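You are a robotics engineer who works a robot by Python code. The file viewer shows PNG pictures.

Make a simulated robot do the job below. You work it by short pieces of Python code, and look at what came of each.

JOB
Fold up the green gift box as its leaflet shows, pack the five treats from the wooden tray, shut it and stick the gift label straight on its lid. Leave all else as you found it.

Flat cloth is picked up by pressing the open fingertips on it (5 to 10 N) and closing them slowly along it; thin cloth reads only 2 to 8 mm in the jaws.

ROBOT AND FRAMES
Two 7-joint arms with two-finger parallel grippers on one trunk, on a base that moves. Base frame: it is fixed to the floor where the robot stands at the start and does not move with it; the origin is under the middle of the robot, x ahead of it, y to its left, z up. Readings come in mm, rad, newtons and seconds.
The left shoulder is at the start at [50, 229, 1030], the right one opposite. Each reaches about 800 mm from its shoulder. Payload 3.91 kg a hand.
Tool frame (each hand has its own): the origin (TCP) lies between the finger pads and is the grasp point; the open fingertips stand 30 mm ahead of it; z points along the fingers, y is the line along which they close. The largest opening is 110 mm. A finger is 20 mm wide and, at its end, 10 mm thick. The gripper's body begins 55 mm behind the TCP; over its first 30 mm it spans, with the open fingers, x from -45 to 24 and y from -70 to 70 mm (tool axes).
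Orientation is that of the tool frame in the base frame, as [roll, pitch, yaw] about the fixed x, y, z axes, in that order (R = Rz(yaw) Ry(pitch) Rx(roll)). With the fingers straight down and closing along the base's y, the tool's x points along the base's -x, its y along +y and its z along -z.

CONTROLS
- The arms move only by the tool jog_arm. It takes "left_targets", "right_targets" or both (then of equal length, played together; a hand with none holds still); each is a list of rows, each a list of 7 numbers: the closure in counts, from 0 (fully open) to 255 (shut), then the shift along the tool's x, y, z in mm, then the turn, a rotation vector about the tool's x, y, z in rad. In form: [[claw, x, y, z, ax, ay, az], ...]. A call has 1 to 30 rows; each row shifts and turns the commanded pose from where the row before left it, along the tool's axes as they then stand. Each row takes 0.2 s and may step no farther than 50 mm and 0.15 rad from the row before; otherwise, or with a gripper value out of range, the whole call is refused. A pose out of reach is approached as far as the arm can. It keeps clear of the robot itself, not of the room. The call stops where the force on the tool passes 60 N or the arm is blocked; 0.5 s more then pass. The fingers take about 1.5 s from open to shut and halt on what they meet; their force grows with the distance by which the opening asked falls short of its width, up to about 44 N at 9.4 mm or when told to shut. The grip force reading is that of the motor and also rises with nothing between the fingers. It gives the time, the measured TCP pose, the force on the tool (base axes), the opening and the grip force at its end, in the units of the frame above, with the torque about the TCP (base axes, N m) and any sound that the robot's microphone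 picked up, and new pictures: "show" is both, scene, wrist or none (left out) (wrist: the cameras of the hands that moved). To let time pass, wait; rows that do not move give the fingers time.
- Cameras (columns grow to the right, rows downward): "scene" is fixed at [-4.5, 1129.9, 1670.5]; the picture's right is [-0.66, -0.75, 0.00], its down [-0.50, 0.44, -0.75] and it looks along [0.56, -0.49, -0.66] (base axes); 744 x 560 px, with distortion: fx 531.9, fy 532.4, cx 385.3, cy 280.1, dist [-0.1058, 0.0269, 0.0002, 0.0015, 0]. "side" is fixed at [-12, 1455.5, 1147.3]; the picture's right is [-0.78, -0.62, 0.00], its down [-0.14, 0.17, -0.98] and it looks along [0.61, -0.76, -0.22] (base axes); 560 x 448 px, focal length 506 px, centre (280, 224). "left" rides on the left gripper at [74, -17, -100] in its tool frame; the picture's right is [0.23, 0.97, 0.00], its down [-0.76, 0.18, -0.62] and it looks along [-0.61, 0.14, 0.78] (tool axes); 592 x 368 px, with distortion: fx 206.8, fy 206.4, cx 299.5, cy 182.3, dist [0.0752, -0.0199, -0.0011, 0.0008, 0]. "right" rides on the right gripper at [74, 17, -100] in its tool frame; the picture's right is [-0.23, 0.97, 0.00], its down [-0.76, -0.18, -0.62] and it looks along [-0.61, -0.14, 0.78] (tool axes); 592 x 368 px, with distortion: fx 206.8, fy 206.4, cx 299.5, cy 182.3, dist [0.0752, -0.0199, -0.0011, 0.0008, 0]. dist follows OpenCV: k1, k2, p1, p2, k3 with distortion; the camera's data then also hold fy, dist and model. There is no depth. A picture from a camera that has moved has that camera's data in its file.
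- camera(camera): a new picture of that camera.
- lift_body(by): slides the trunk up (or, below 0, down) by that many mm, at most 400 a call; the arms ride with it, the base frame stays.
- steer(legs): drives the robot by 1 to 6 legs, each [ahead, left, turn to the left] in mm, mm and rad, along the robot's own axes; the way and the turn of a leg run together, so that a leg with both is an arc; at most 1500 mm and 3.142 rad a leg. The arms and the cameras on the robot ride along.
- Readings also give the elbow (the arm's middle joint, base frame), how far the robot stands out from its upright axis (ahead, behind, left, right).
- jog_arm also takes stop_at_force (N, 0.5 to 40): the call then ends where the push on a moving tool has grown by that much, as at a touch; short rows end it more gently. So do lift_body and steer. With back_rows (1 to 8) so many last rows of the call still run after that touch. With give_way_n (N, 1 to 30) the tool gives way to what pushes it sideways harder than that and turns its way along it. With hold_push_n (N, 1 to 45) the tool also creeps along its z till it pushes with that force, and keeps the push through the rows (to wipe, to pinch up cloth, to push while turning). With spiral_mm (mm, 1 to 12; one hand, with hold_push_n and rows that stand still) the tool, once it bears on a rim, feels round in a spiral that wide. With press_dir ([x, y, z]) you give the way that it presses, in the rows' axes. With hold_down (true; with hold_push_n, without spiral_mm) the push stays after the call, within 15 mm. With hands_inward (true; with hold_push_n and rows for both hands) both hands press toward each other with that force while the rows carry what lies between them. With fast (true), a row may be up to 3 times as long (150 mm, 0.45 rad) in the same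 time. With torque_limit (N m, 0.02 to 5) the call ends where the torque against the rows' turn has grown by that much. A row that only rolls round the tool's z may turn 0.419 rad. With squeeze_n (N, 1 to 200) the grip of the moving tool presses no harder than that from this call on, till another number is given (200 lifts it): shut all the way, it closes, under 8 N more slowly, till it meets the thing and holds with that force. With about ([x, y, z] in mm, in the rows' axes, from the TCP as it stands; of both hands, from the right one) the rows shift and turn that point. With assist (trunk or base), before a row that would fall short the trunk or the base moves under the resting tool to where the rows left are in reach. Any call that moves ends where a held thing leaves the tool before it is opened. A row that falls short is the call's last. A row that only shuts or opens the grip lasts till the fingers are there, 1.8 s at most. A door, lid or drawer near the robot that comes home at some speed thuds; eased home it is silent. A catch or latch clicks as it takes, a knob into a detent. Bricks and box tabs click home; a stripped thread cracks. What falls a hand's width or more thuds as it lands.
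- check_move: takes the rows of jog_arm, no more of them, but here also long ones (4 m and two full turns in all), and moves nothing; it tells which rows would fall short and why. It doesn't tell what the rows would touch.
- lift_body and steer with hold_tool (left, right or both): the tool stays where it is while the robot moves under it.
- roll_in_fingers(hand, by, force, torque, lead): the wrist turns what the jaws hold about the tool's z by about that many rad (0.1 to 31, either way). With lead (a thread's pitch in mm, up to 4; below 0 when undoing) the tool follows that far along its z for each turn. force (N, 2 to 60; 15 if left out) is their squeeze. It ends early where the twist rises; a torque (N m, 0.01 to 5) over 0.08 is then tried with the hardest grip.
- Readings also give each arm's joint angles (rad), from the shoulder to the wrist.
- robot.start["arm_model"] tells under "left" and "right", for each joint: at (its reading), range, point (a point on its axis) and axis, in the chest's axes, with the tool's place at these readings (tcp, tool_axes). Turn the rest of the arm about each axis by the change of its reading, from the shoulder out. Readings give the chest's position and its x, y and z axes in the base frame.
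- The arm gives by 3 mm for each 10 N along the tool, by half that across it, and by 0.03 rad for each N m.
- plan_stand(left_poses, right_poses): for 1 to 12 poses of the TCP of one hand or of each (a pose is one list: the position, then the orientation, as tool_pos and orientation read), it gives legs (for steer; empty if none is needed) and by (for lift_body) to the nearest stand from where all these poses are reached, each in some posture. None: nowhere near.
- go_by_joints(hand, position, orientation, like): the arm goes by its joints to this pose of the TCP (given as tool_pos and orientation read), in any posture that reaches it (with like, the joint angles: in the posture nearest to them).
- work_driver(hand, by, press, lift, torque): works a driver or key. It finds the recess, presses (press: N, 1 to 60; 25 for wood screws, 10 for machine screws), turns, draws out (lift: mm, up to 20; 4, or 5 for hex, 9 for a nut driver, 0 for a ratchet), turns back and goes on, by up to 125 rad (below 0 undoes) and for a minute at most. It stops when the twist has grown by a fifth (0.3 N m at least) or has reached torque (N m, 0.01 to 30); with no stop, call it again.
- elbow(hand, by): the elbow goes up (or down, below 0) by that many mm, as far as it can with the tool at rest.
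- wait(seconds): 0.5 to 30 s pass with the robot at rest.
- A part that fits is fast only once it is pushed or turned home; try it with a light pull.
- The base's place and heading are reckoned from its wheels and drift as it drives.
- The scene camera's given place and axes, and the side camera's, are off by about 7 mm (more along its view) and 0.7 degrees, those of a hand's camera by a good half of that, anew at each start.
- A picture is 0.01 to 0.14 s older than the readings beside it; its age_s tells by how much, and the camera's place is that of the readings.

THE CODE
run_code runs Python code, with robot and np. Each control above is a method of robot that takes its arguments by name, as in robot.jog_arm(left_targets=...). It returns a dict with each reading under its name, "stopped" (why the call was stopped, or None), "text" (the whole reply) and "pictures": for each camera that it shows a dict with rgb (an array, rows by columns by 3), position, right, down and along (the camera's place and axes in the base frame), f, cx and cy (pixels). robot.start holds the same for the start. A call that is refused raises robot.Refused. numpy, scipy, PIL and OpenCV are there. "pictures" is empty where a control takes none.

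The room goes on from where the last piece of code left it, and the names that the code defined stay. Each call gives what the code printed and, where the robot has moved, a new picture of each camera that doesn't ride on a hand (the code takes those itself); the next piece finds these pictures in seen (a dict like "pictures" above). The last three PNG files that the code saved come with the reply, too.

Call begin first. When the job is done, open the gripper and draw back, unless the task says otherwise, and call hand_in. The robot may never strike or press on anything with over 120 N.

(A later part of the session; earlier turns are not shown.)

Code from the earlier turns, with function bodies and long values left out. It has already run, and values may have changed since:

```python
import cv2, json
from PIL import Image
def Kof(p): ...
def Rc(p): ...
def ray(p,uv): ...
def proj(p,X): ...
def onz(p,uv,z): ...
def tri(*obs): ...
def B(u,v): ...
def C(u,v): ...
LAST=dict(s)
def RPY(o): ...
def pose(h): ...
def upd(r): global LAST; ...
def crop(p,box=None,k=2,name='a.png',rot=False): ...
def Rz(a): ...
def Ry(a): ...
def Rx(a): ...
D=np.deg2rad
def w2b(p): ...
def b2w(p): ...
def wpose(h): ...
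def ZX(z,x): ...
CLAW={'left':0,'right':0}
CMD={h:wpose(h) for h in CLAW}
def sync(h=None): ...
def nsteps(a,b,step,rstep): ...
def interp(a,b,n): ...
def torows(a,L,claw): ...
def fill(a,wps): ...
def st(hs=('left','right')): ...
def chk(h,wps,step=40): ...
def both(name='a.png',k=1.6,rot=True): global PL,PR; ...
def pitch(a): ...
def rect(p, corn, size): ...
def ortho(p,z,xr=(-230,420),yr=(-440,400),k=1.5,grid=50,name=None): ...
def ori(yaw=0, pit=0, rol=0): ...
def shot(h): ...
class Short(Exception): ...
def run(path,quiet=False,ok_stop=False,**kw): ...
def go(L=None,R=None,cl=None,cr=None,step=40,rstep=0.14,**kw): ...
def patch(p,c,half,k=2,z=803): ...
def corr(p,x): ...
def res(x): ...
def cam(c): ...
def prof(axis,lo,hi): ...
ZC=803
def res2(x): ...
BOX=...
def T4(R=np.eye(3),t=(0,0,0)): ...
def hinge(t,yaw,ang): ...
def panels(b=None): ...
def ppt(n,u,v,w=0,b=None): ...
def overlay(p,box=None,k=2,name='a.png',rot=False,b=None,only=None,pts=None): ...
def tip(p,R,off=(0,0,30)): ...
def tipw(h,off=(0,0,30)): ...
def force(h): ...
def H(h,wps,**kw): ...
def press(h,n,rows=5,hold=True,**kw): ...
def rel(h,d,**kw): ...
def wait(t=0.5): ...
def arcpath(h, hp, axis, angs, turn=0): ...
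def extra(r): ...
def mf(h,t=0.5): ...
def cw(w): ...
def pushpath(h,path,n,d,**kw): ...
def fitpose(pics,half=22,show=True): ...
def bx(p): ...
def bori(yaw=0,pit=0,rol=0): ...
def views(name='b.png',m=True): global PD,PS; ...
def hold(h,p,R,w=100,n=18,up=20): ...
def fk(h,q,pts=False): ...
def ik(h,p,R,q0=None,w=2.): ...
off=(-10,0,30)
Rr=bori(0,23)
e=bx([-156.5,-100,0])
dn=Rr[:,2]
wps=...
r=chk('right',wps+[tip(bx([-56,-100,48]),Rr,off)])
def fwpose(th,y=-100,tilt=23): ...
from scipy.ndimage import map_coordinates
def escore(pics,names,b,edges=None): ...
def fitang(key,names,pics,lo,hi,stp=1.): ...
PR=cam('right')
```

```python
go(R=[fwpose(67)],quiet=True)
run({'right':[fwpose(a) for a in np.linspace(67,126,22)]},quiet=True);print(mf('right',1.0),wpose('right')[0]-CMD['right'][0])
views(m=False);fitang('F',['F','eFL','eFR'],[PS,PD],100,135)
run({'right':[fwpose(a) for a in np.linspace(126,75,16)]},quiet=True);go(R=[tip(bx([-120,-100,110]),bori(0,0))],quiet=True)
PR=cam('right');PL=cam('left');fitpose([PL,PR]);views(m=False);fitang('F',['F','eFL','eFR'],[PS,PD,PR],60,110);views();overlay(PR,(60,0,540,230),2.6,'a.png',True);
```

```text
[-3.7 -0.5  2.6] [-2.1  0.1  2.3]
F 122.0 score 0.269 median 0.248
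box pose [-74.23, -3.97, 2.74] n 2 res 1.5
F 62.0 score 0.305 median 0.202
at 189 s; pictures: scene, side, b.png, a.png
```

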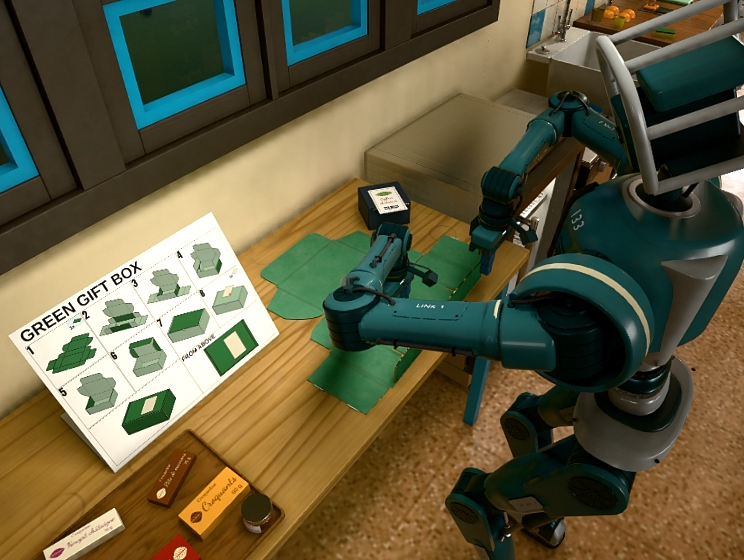

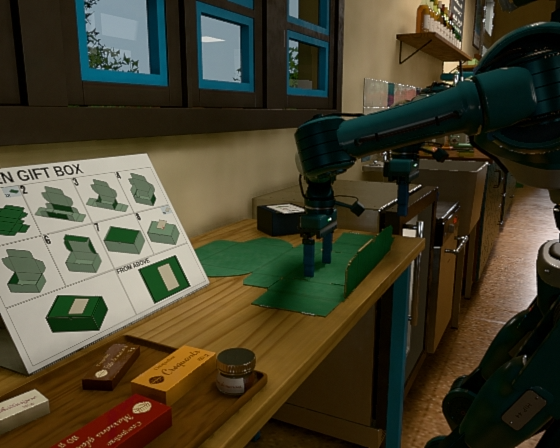

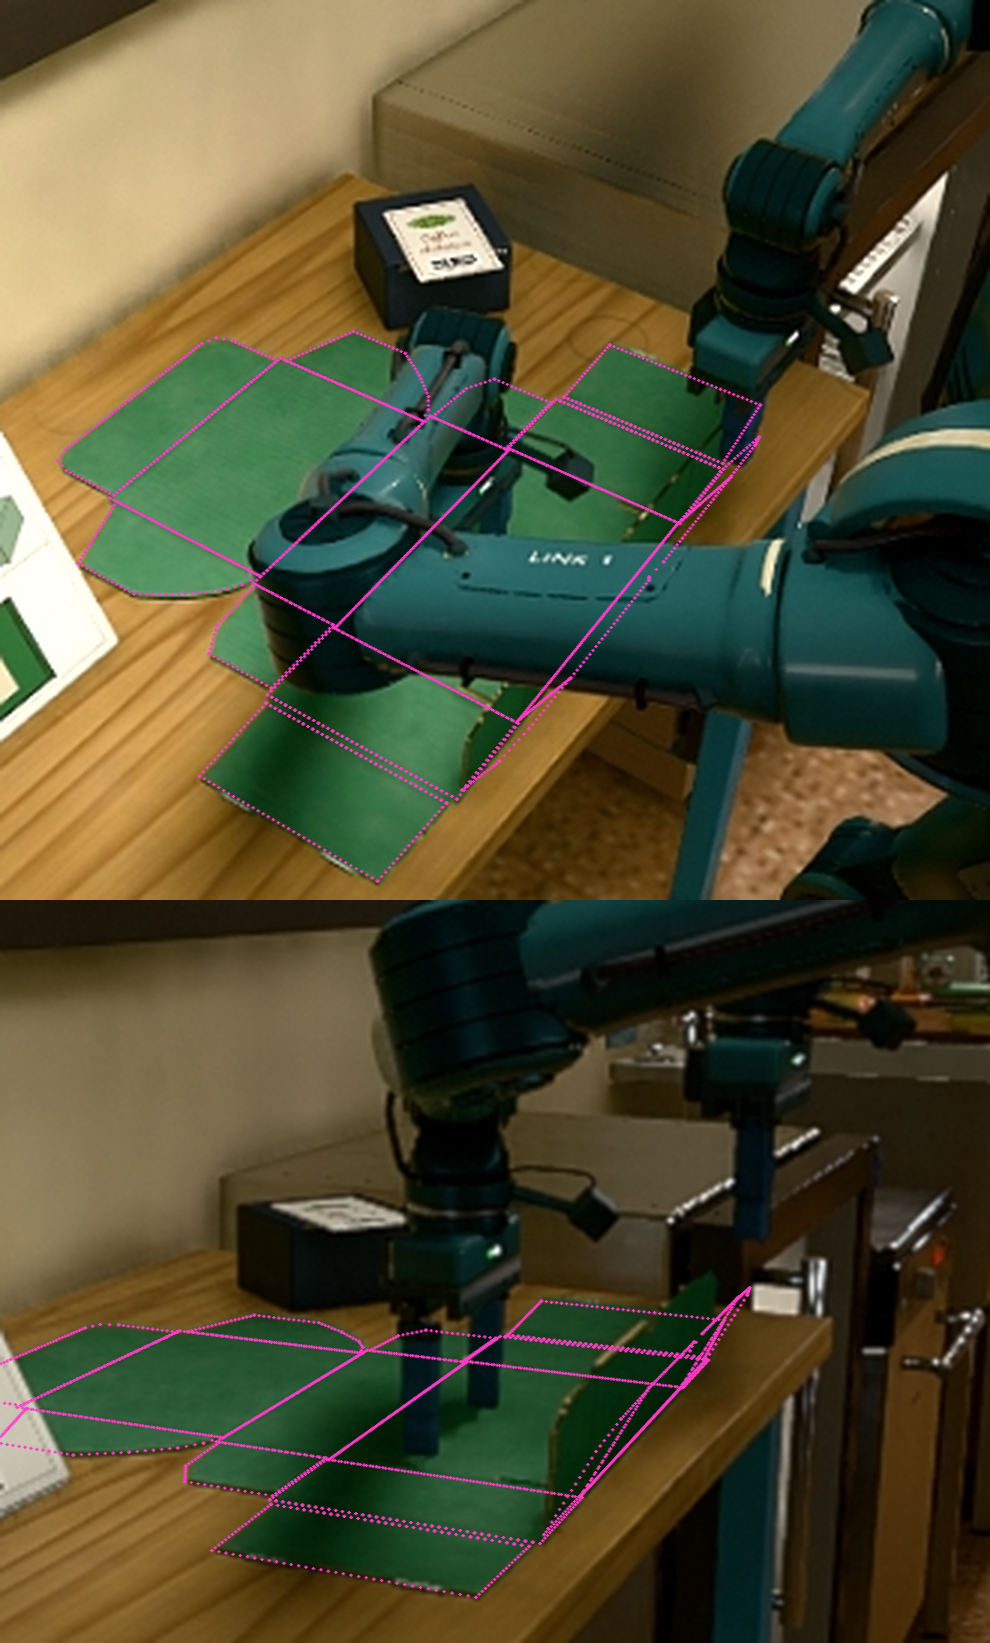

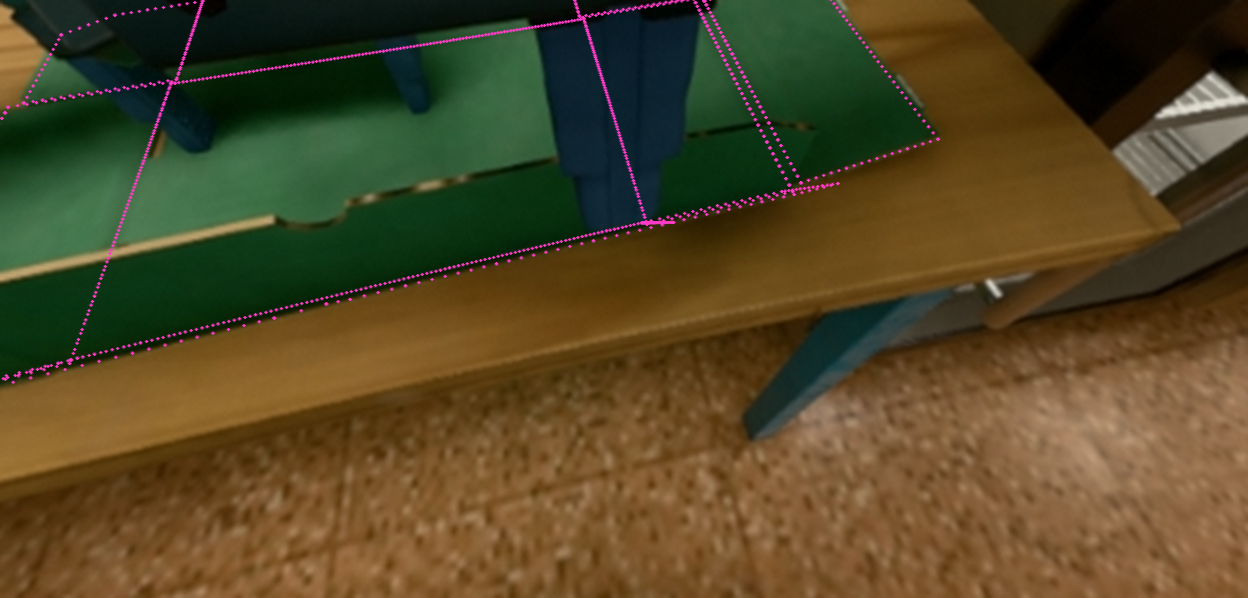

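```python
rel('left',[0,0,110],quiet=True)
go(L=[tip([-110,130,930],ori(-20,0))],R=[tip([-130,-150,930],ori(20,0))],quiet=True)
PR=cam('right');PL=cam('left');fitpose([PL,PR]);views(m=False);fitang('F',['F','eFL','eFR'],[PS,PD,PR,PL],78,100)
Image.fromarray(np.vstack([overlay(p,(0,0,592,230),2.2,None,True) for p in(PL,PR)])).save('a.png');views()
offL=(0,55,30)
def scoop(phi,k=0.72,r=158,y=147,pose=None,lean=60):
    ps=pose or BOX['pose'];Q=Rz(D(ps[2]))
    c=Q@(np.array([78.5,y,0])+Ry(-D(phi))@[r,0,0])+[ps[0],ps[1],ZC-1]
    return tip(c,Q@Ry(-D(max(0,phi-5)*k))@ori(0,0,-lean),offL)
tp=[-160,5,0]
w0=scoop(3,pose=tp)
wps=[(w0[0]+[-60,50,120],ori(0,0,-30)),(w0[0]+[0,50,10],w0[1]),w0]+[scoop(a,pose=tp) for a in(20,40,60,80,95)]
chk('left',wps)
q=None
for w in wps:
    q,er=ik('left',*w,q);Pj=fk('left',q,True)[2];print(np.round(q,2).tolist(),round(er,1),Pj[3],Pj[5])
```

```text
box pose [-76.7, -3.49, 2.89] n 5 res 1.7
F 86.0 score 0.299 median 0.21
left every row is in reach
[1.34, 0.88, -1.31, 1.49, 1.86, -1.35, 0.56] 0.0 [-242.7  447.1 1138.6] [  16.3  295.5 1157.4]
[1.02, 0.57, -1.05, 0.72, 2.19, -1.39, -0.14] 0.1 [-215.8  372.9 1049.3] [ 76.2 365.  978. ]
[1.0, 0.52, -1.07, 0.79, 2.17, -1.29, -0.08] 0.0 [-212.6  358.  1039.5] [ 76.3 315.  967.9]
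[0.94, 0.71, -1.02, 1.19, 2.14, -1.11, -0.04] 0.0 [-246.2  409.1 1044.1] [  37.4  315.  1010.9]
[0.83, 0.91, -0.96, 1.59, 2.09, -0.88, -0.07] 0.0 [-292.9  456.3 1053.9] [ -27.6  315.  1046.2]
[0.68, 1.11, -0.88, 1.92, 2.08, -0.64, -0.19] 0.0 [-345.3  492.7 1071.4] [-103.   315.  1060.3]
[0.37, 1.29, -0.74, 2.19, 2.18, -0.37, -0.54] 0.0 [-400.4  516.5 1094.2] [-181.6  315.  1050.3]
[-0.24, 1.25, -0.26, 2.32, 2.26, -0.3, -0.93] 0.1 [-455.9  515.7 1077.1] [-237.9  314.9 1026.5]
at 192 s; pictures: scene, side, a.png, b.png
```

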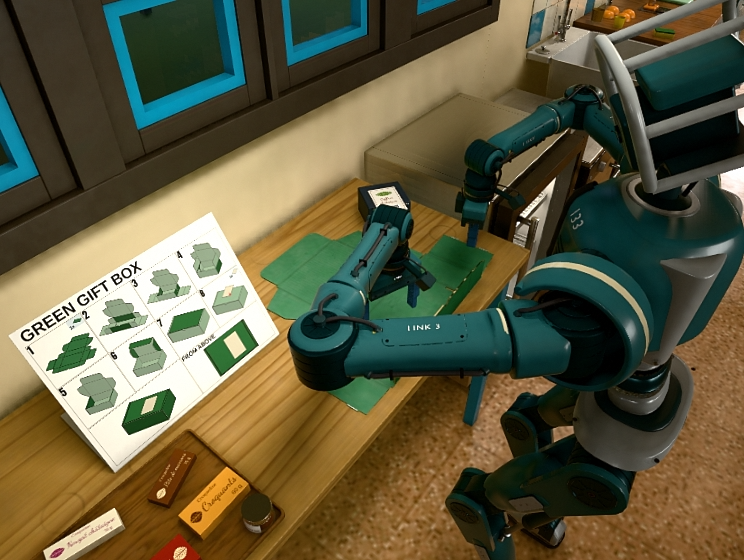

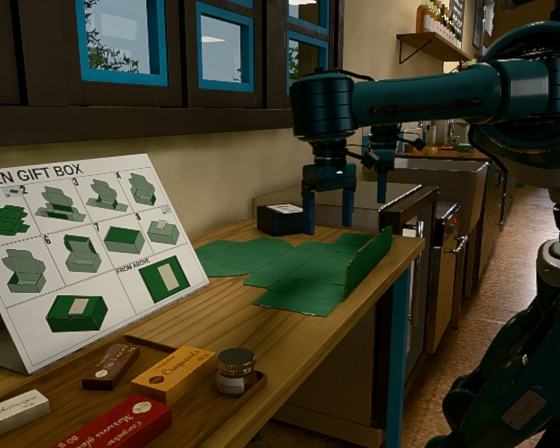

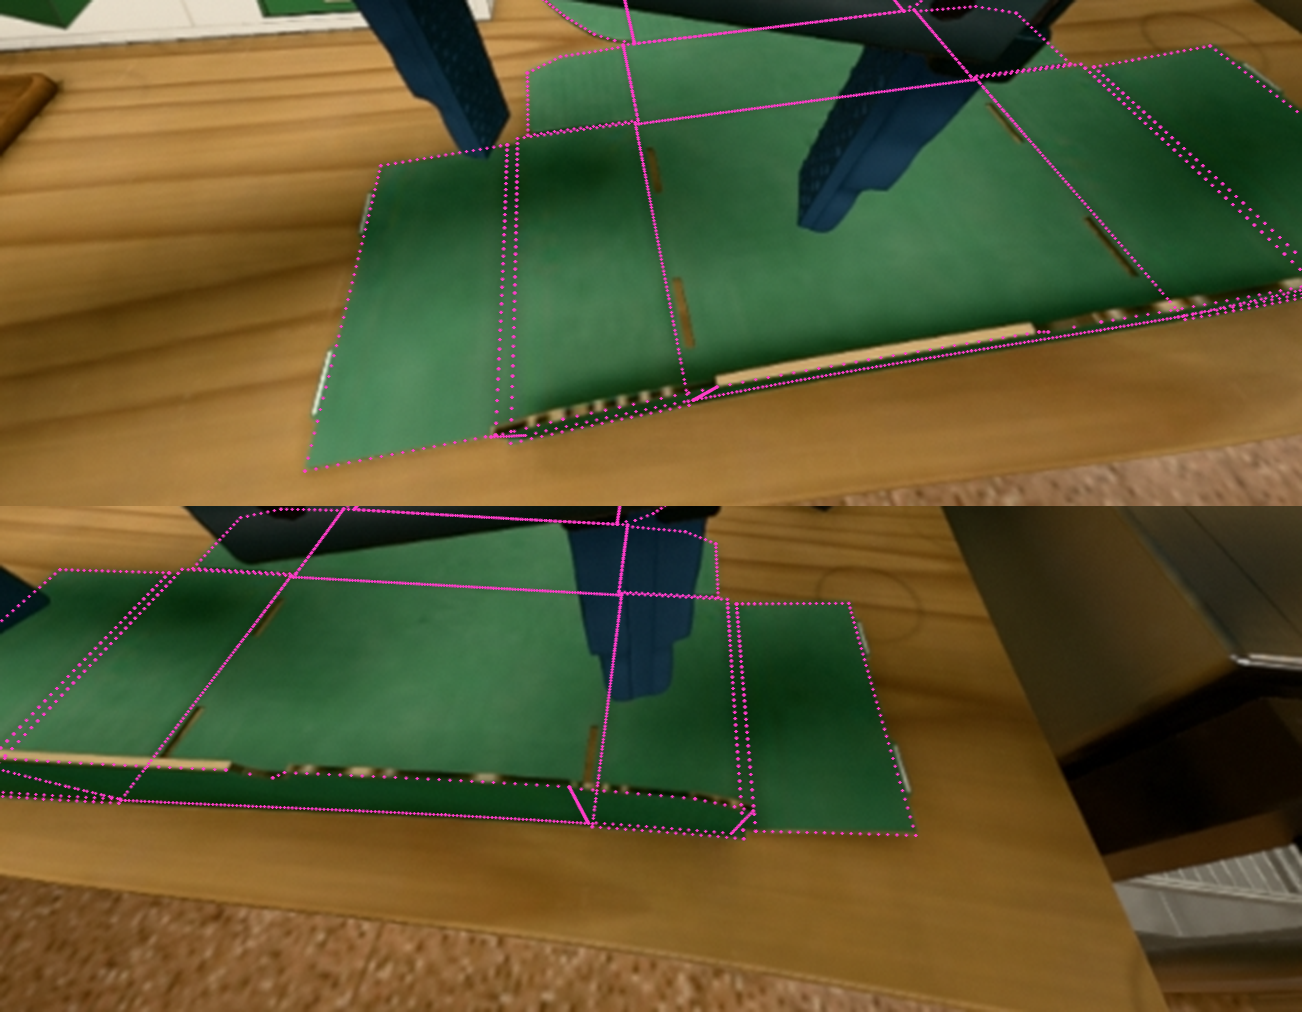

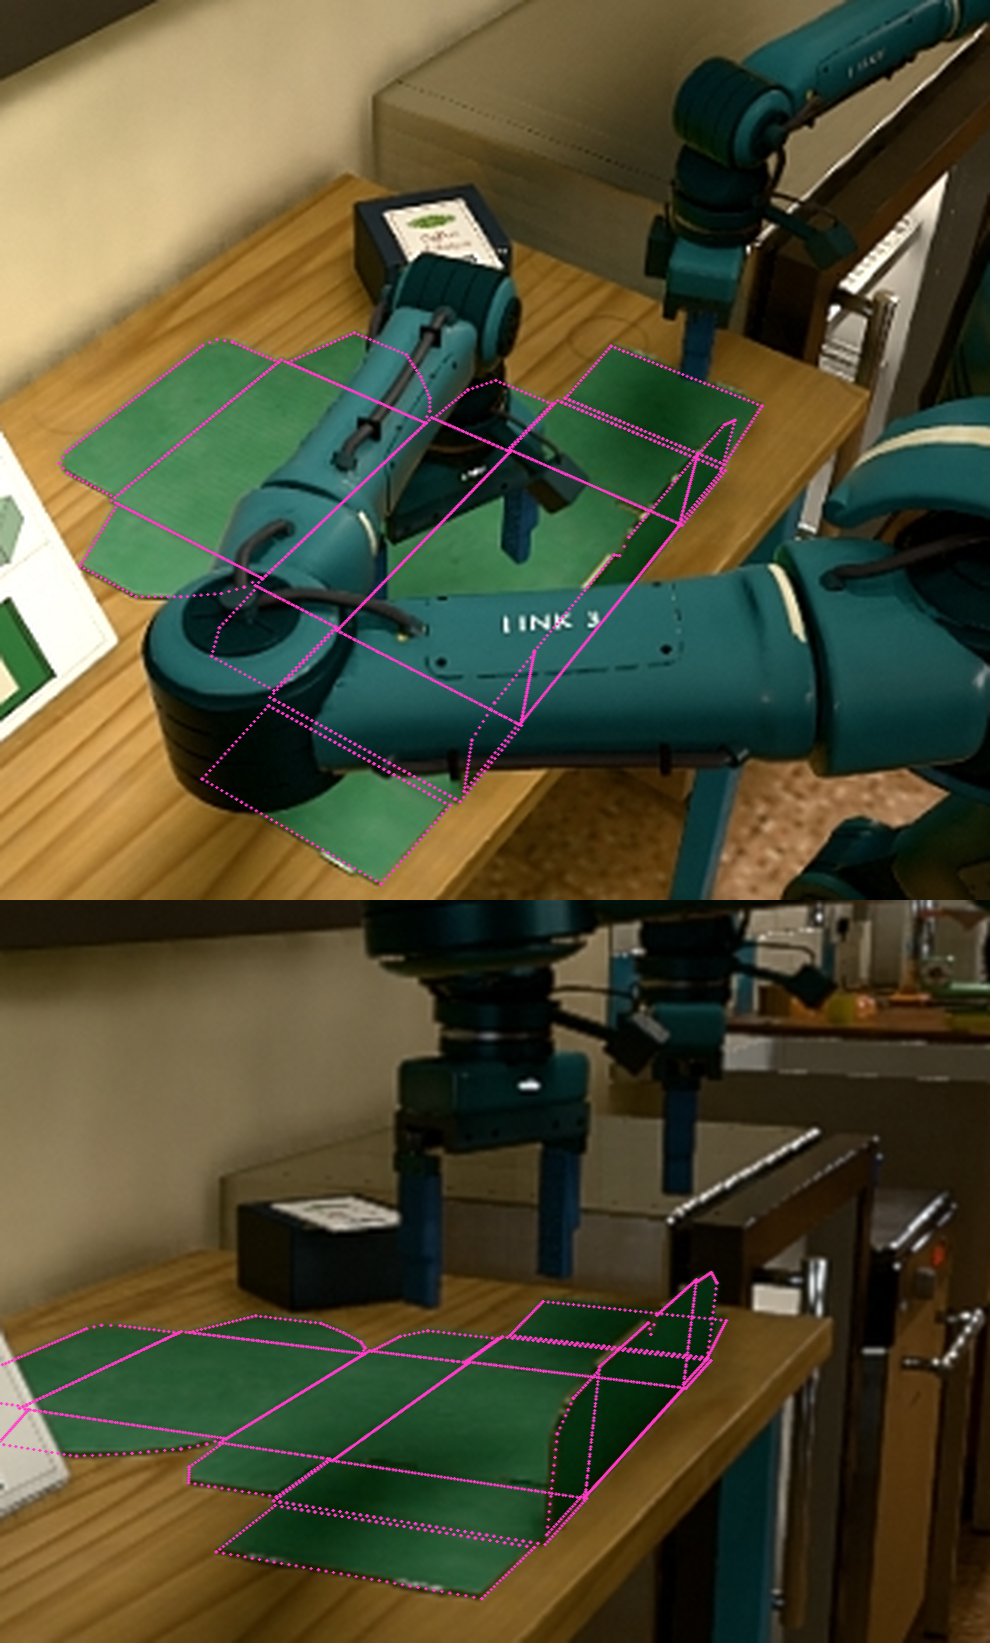

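```python
go(L=[([-60,300,1020],ori(0,0,-20)),([-20,370,1000],ori(0,0,-30))],cl=0,quiet=True)
Rg=Rz(D(BOX['pose'][2]))@Ry(-D(3.5))@ori(-90)
g=ppt('F',62,-25,-0.5)
go(R=[([-140,-80,980],ori(-40,0)),(g+[-3,0,70],Rg)],cr=cw(50),quiet=True)
go(R=[(g,Rg)],step=15)
PR=cam('right');overlay(PR,(60,0,540,230),2.6,'a.png',True);
```

```text
r p=[-162.1   16.4  865.3] err=[-0.9 -0.8  1.2] 0.3deg z=[0.06, 0.0, -1.0] F=[-0.2 -0.2  0.1] w=49.4 g=0.1 elb=[-155.  -275.  1129.5]
at 199 s; pictures: scene, side, a.png
```

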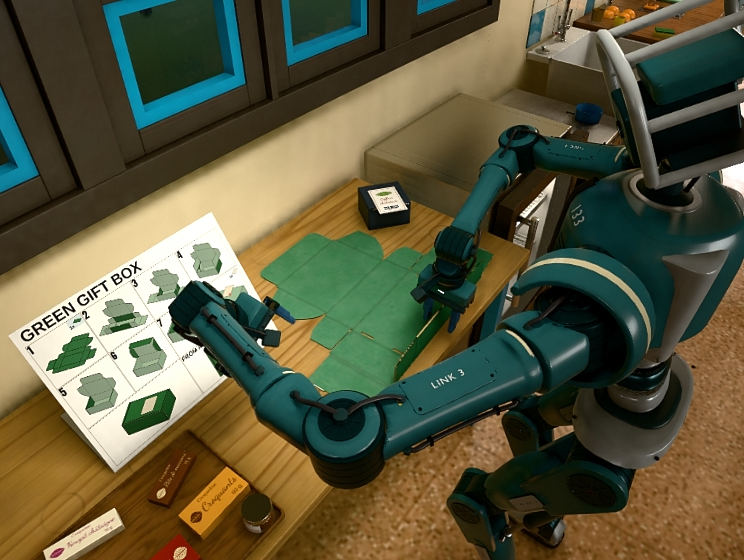

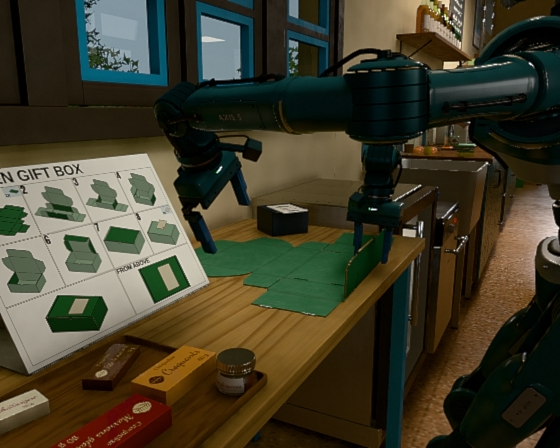

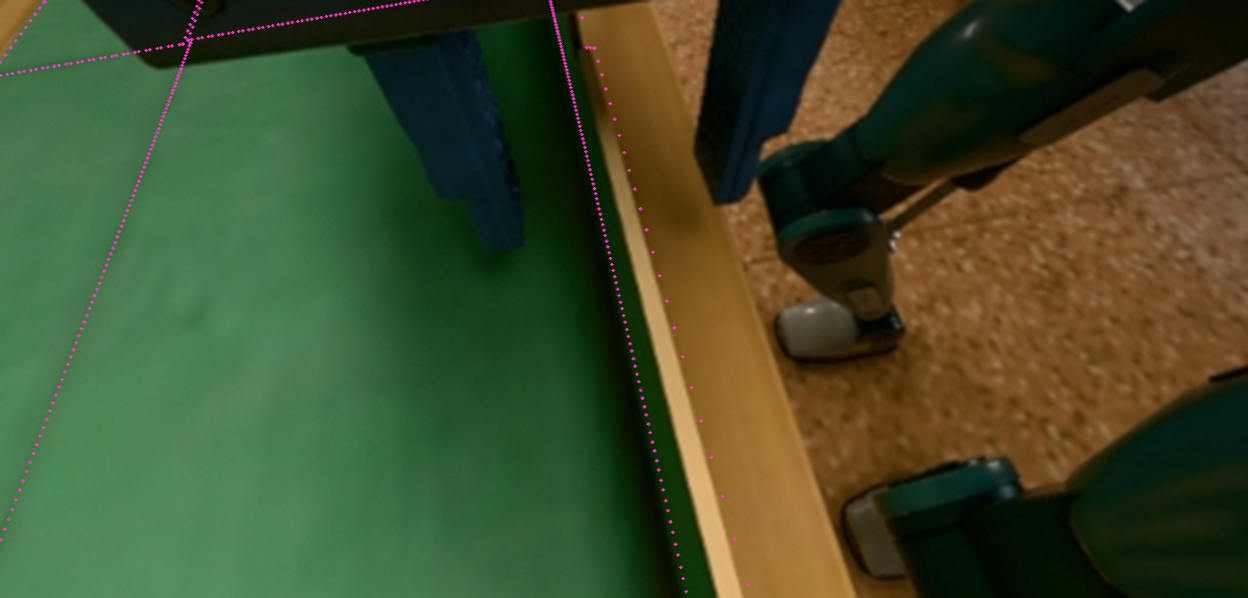

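```python
def grip(h,c,rows=2,**kw):
    CLAW[h]=c;r=upd(robot.jog_arm(**{h+'_targets':[[c,0,0,0,0,0,0]]*rows},**kw));extra(r);st([h]);return r
F0=mf('right')
grip('right',255,3,squeeze_n=25)
gp,gR=CMD['right'];old=list(BOX['pose'])
def carry(pose,dz):
    Q=Rz(D(pose[2]-old[2]));return (Q@(gp-[old[0],old[1],0])+[pose[0],pose[1],dz],Q@gR)
go(R=[carry([-110,0,2],25),carry([-150,5,0],60)],step=8);print(mf('right'),LAST['right_torque'])
go(R=[carry([-140,5,0],140)],step=8);print(mf('right'),LAST['right_torque'])
PL=cam('left');crop(PL,(0,0,592,230),2.2,'a.png',True);views(m=False)
```

```text
r p=[-161.8   16.4  865.8] err=[-0.6 -0.9  1.7] 0.2deg z=[0.06, 0.0, -1.0] F=[0.  0.6 0.5] w=2.9 g=27.1 elb=[-155.  -275.  1129.5]
r p=[-236.9   30.2  926.5] err=[-3.6  0.2  2.4] 0.3deg z=[0.06, 0.0, -1.0] F=[-0.2  0.  -1.3] w=2.9 g=26.9 elb=[-153.2 -252.5 1150.9]
[-0.4 -0.  -0.6] [0.0, 0.0, 0.0]
r p=[-223.5   30.  1006.2] err=[-0.2 -0.   2.1] 0.4deg z=[0.06, 0.0, -1.0] F=[ 0.9  0.5 -0.8] w=2.9 g=26.9 elb=[-147.5 -258.3 1191.7]
[ 0.1  0.5 -0.9] [0.01, 0.06, 0.0]
at 209 s; pictures: scene, side, a.png, b.png
```

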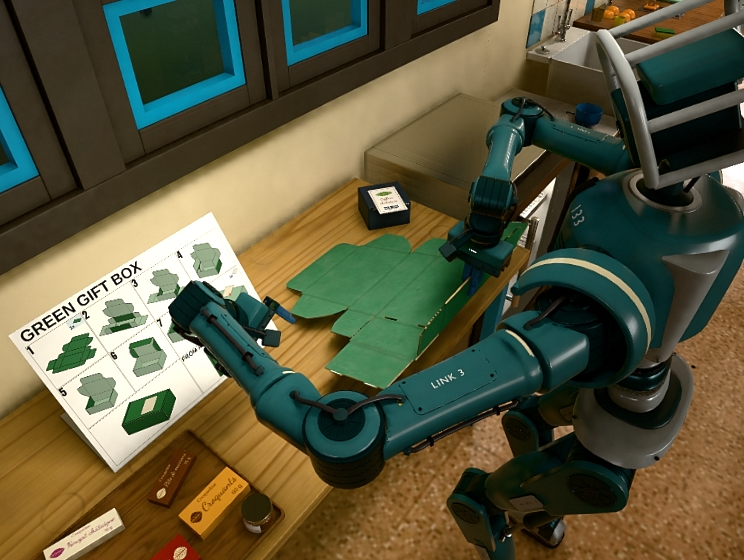

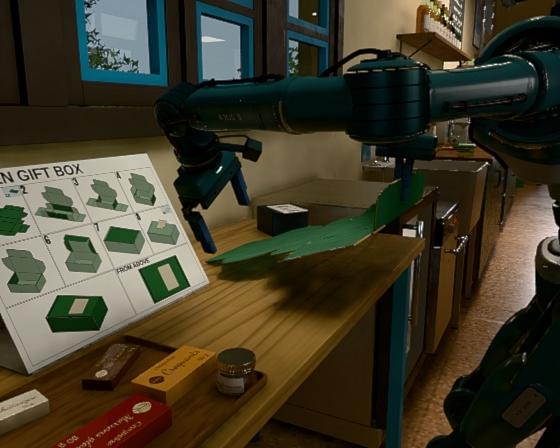

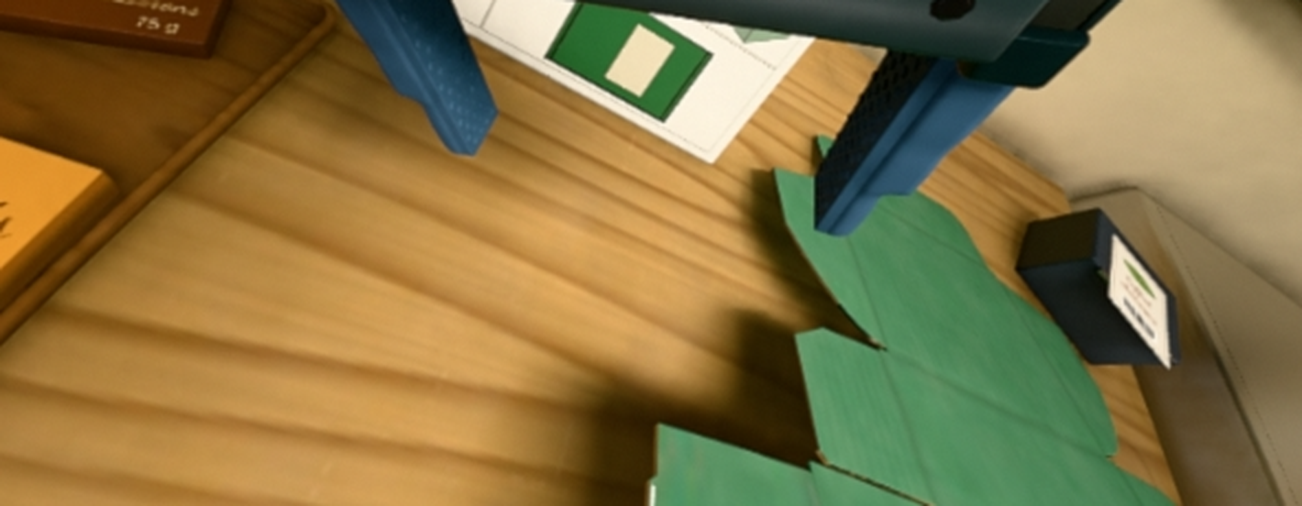

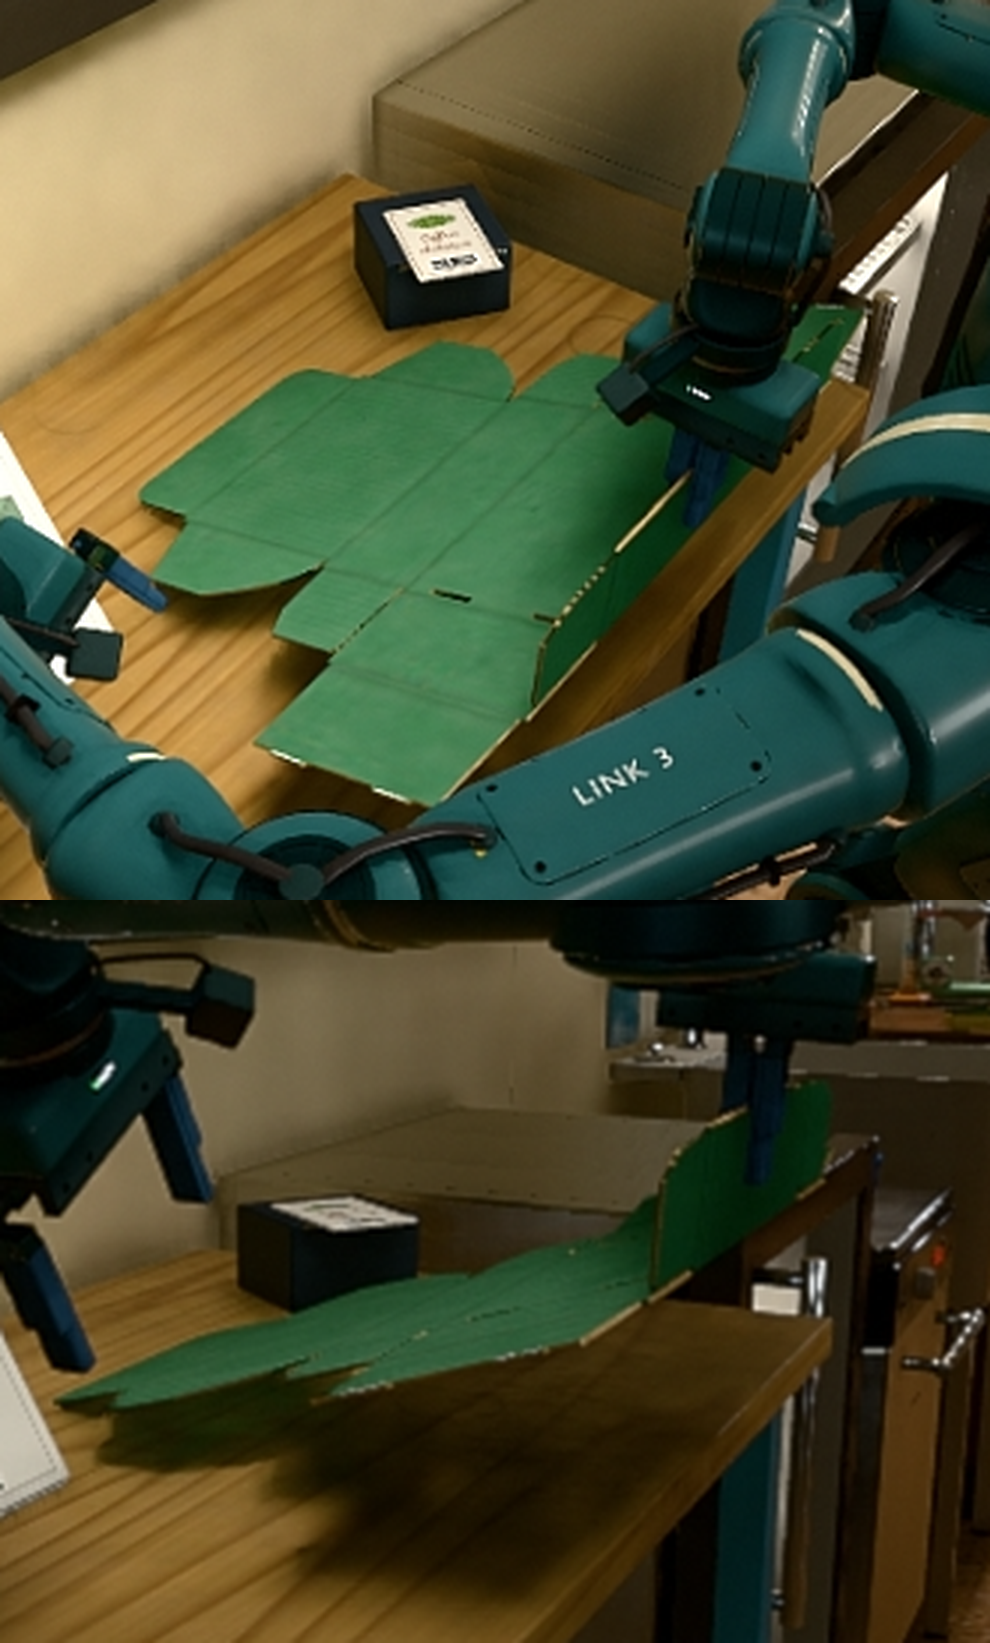

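```python
def S(u,v): return (PS,(240+(u+.5)/3-.5,120+(v+.5)/3-.5))
def Dd(u,v): return (PD,(190+(u+.5)/3.54-.5,120+(v-900+.5)/3.54-.5))
def Wc(p,u,v,box=(0,0,592,230),k=2.2): return (p,(box[2]-(u+.5)/k-.5,box[3]-(v+.5)/k-.5))
def T3(*o):
    X,e=tri(*o);print(b2w(X),e);return b2w(X)
T3(S(152,575),Wc(PL,775,169),Dd(54,1402));T3(S(322,567),Wc(PL,882,346));T3(S(273,636),Wc(PL,818,456));T3(S(287,605),Wc(PL,796,335));T3(S(254,745),Wc(PL,657,424),Dd(312,1402));T3(S(140,498),Wc(PL,817,137))
```

```text
[130.8 185.9 831.1] [9.7, 10.0, 19.8]
[  1.2 130.  871.9] [1.3, 1.3]
[-74.3 263.1 956.7] [5.2, 5.2]
[ -1.  170.1 853.8] [8.7, 8.7]
[-78.3 290.9 894.2] [1.3, 1.0, 0.4]
[211.7 106.3 801.1] [0.2, 0.2]
at 209 s; pictures: none, as the robot has not moved
```

```python
T3(S(152,575),Wc(PL,775,169))
w0=scoop(4.5,pose=tp,r=150);print(w0[0]+w0[1]@np.array(offL))
go(L=[(w0[0]+[-10,90,80],w0[1]),(w0[0]+[0,62,4],w0[1])],step=20)
print(tipw('left',offL))
PL=cam('left');crop(PL,(0,0,592,230),2.2,'a.png',True);views(m=False)
```

```text
[124.3 179.6 826.2] [0.2, 0.2]
[ 68.  152.  813.8]
l p=[ 68.6 213.  872.5] err=[ 0.6  0.6 -7.9] 0.2deg z=[-0.0, -0.87, -0.5] F=[-2.   2.5  3.5] w=109.6 g=0.1 elb=[-216.8  372.2 1058.6]
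[ 68.4 214.7 809.9]
at 212 s; pictures: scene, side, a.png, b.png
```

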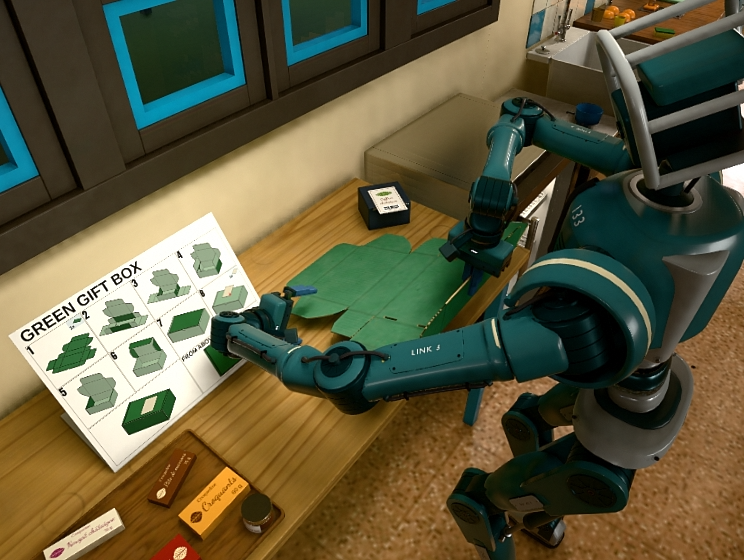

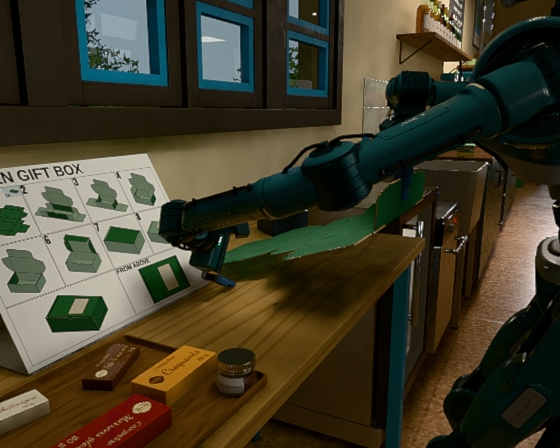

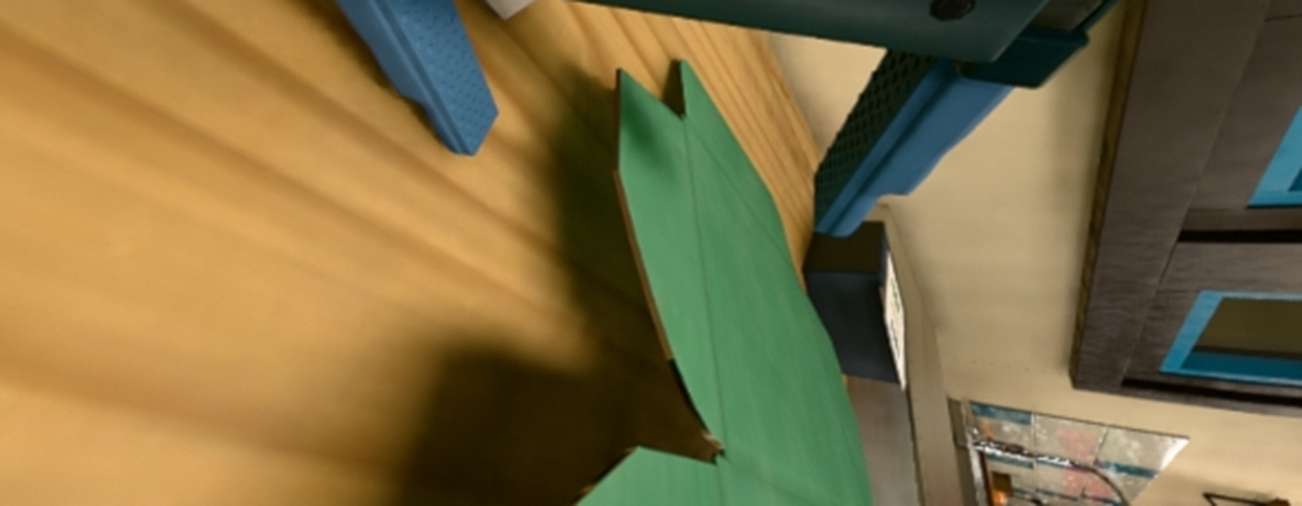

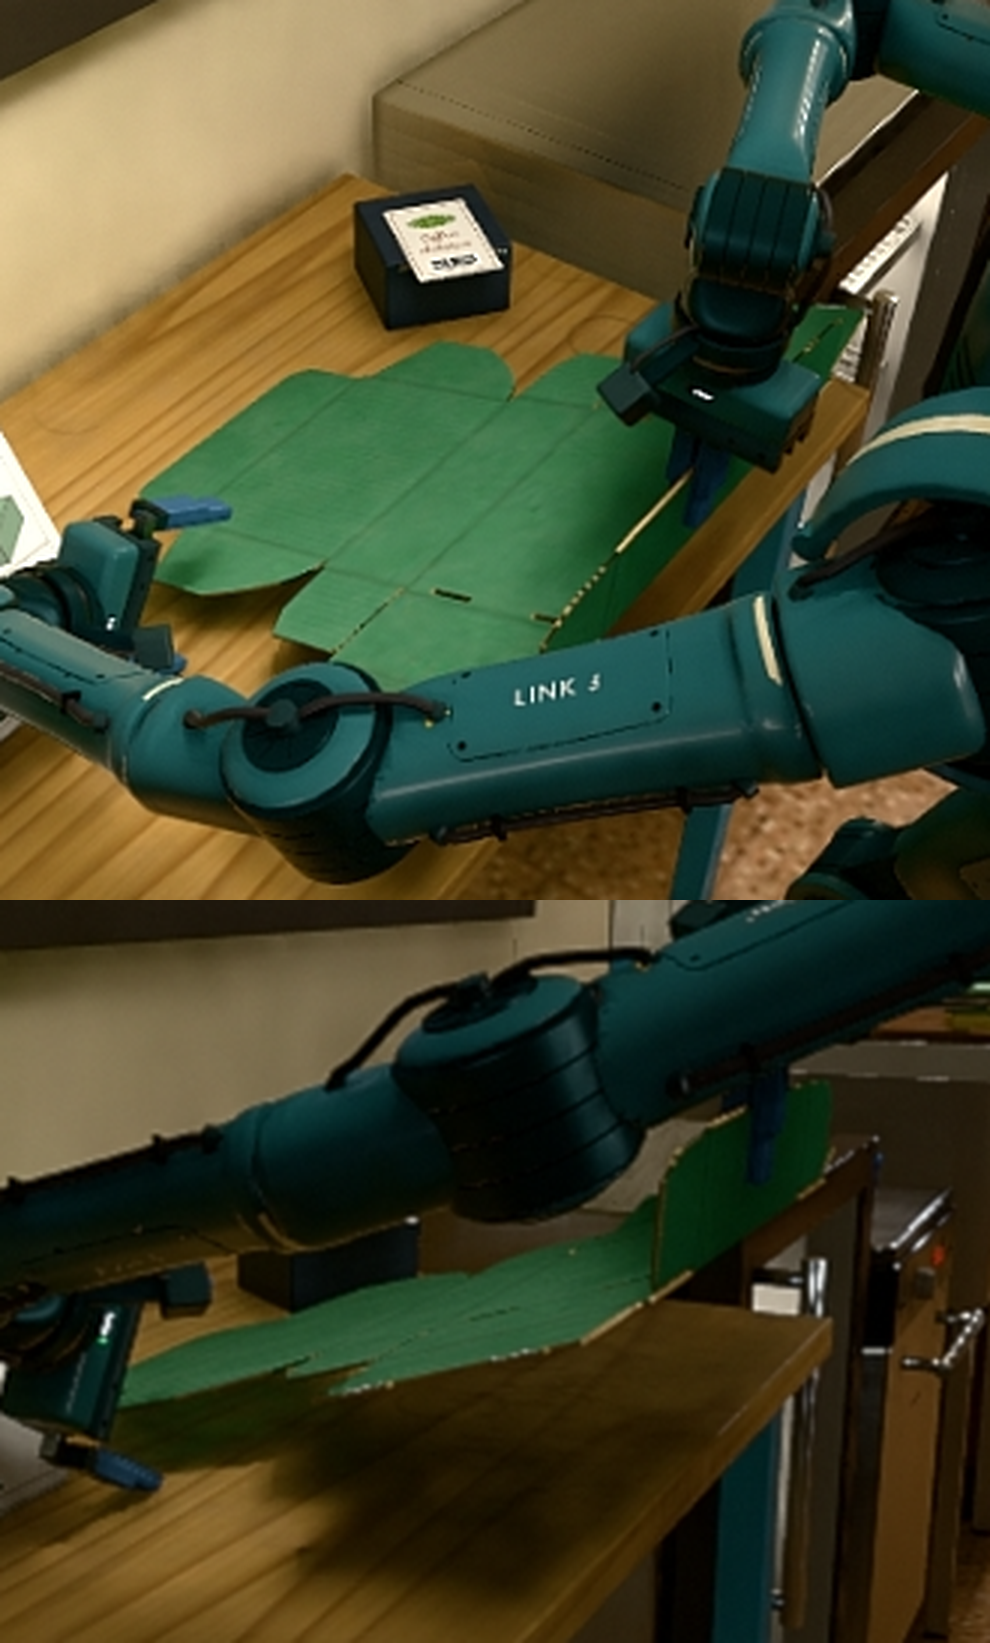

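```python
_go=go
def go(L=None,R=None,fix=False,**kw):
    for h,w in(('left',L),('right',R)):
        if w is not None and np.linalg.norm(force(h))<2.2 and np.linalg.norm(wpose(h)[0]-CMD[h][0])>2.5:
            tgt=CMD[h];sync(h)
            if len(w) and isinstance(w[0],tuple) and w[0][0] is None: w[0]=(tgt[0],w[0][1])
    r=_go(L=L,R=R,**kw)
    if fix and not r['stopped']:
        for h,w in(('left',L),('right',R)):
            if w is None: continue
            tgt=CMD[h]
            if np.linalg.norm(wpose(h)[0]-tgt[0])>1.6 and np.linalg.norm(force(h))<2.5:
                sync(h);_go(**{'L' if h=='left' else 'R':[tgt]},quiet=kw.get('quiet',False))
    return r
sync('left');go(L=[(w0[0]+[0,62,2],w0[1])],fix=True)
go(L=[(w0[0]+[0,0,0],w0[1])],step=6)
go(R=[carry([-150,5,0],90),carry([-158,5,0],30),carry([-160,5,0],2)],step=6)
print(mf('right'),mf('left'))
PL=cam('left');crop(PL,(0,0,592,230),2.2,'a.png',True);BOX['pose']=[-160,5,0];views()
```

```text
l p=[ 68.8 210.9 875.9] err=[ 0.8 -1.6 -2.5] 0.5deg z=[0.0, -0.87, -0.5] F=[ 0.5 -0.6  0.3] w=110.1 g=0.1 elb=[-218.5  380.6 1059.4]
l p=[ 66.5 213.4 878. ] err=[-1.5  0.9 -0.4] 0.5deg z=[-0.0, -0.86, -0.5] F=[ 0.8  0.8 -0.1] w=110.1 g=0.1 elb=[-219.2  382.3 1067.4]
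l p=[ 67.5 149.1 875.5] err=[-0.5 -1.4 -0.9] 0.4deg z=[0.0, -0.86, -0.5] F=[-0.8 -0.3 -0.2] w=110.1 g=0.0 elb=[-215.   372.5 1059.6]
r p=[-245.5   31.5  867.8] err=[-2.2  1.5  1.7] 0.5deg z=[0.06, 0.0, -1.0] F=[ 0.8 -1.1  0.4] w=2.9 g=27.1 elb=[-156.3 -246.6 1115.5]
[ 0.1 -1.  -0.6] [-0.4  0.6 -0.6]
at 222 s; pictures: scene, side, a.png, b.png
```

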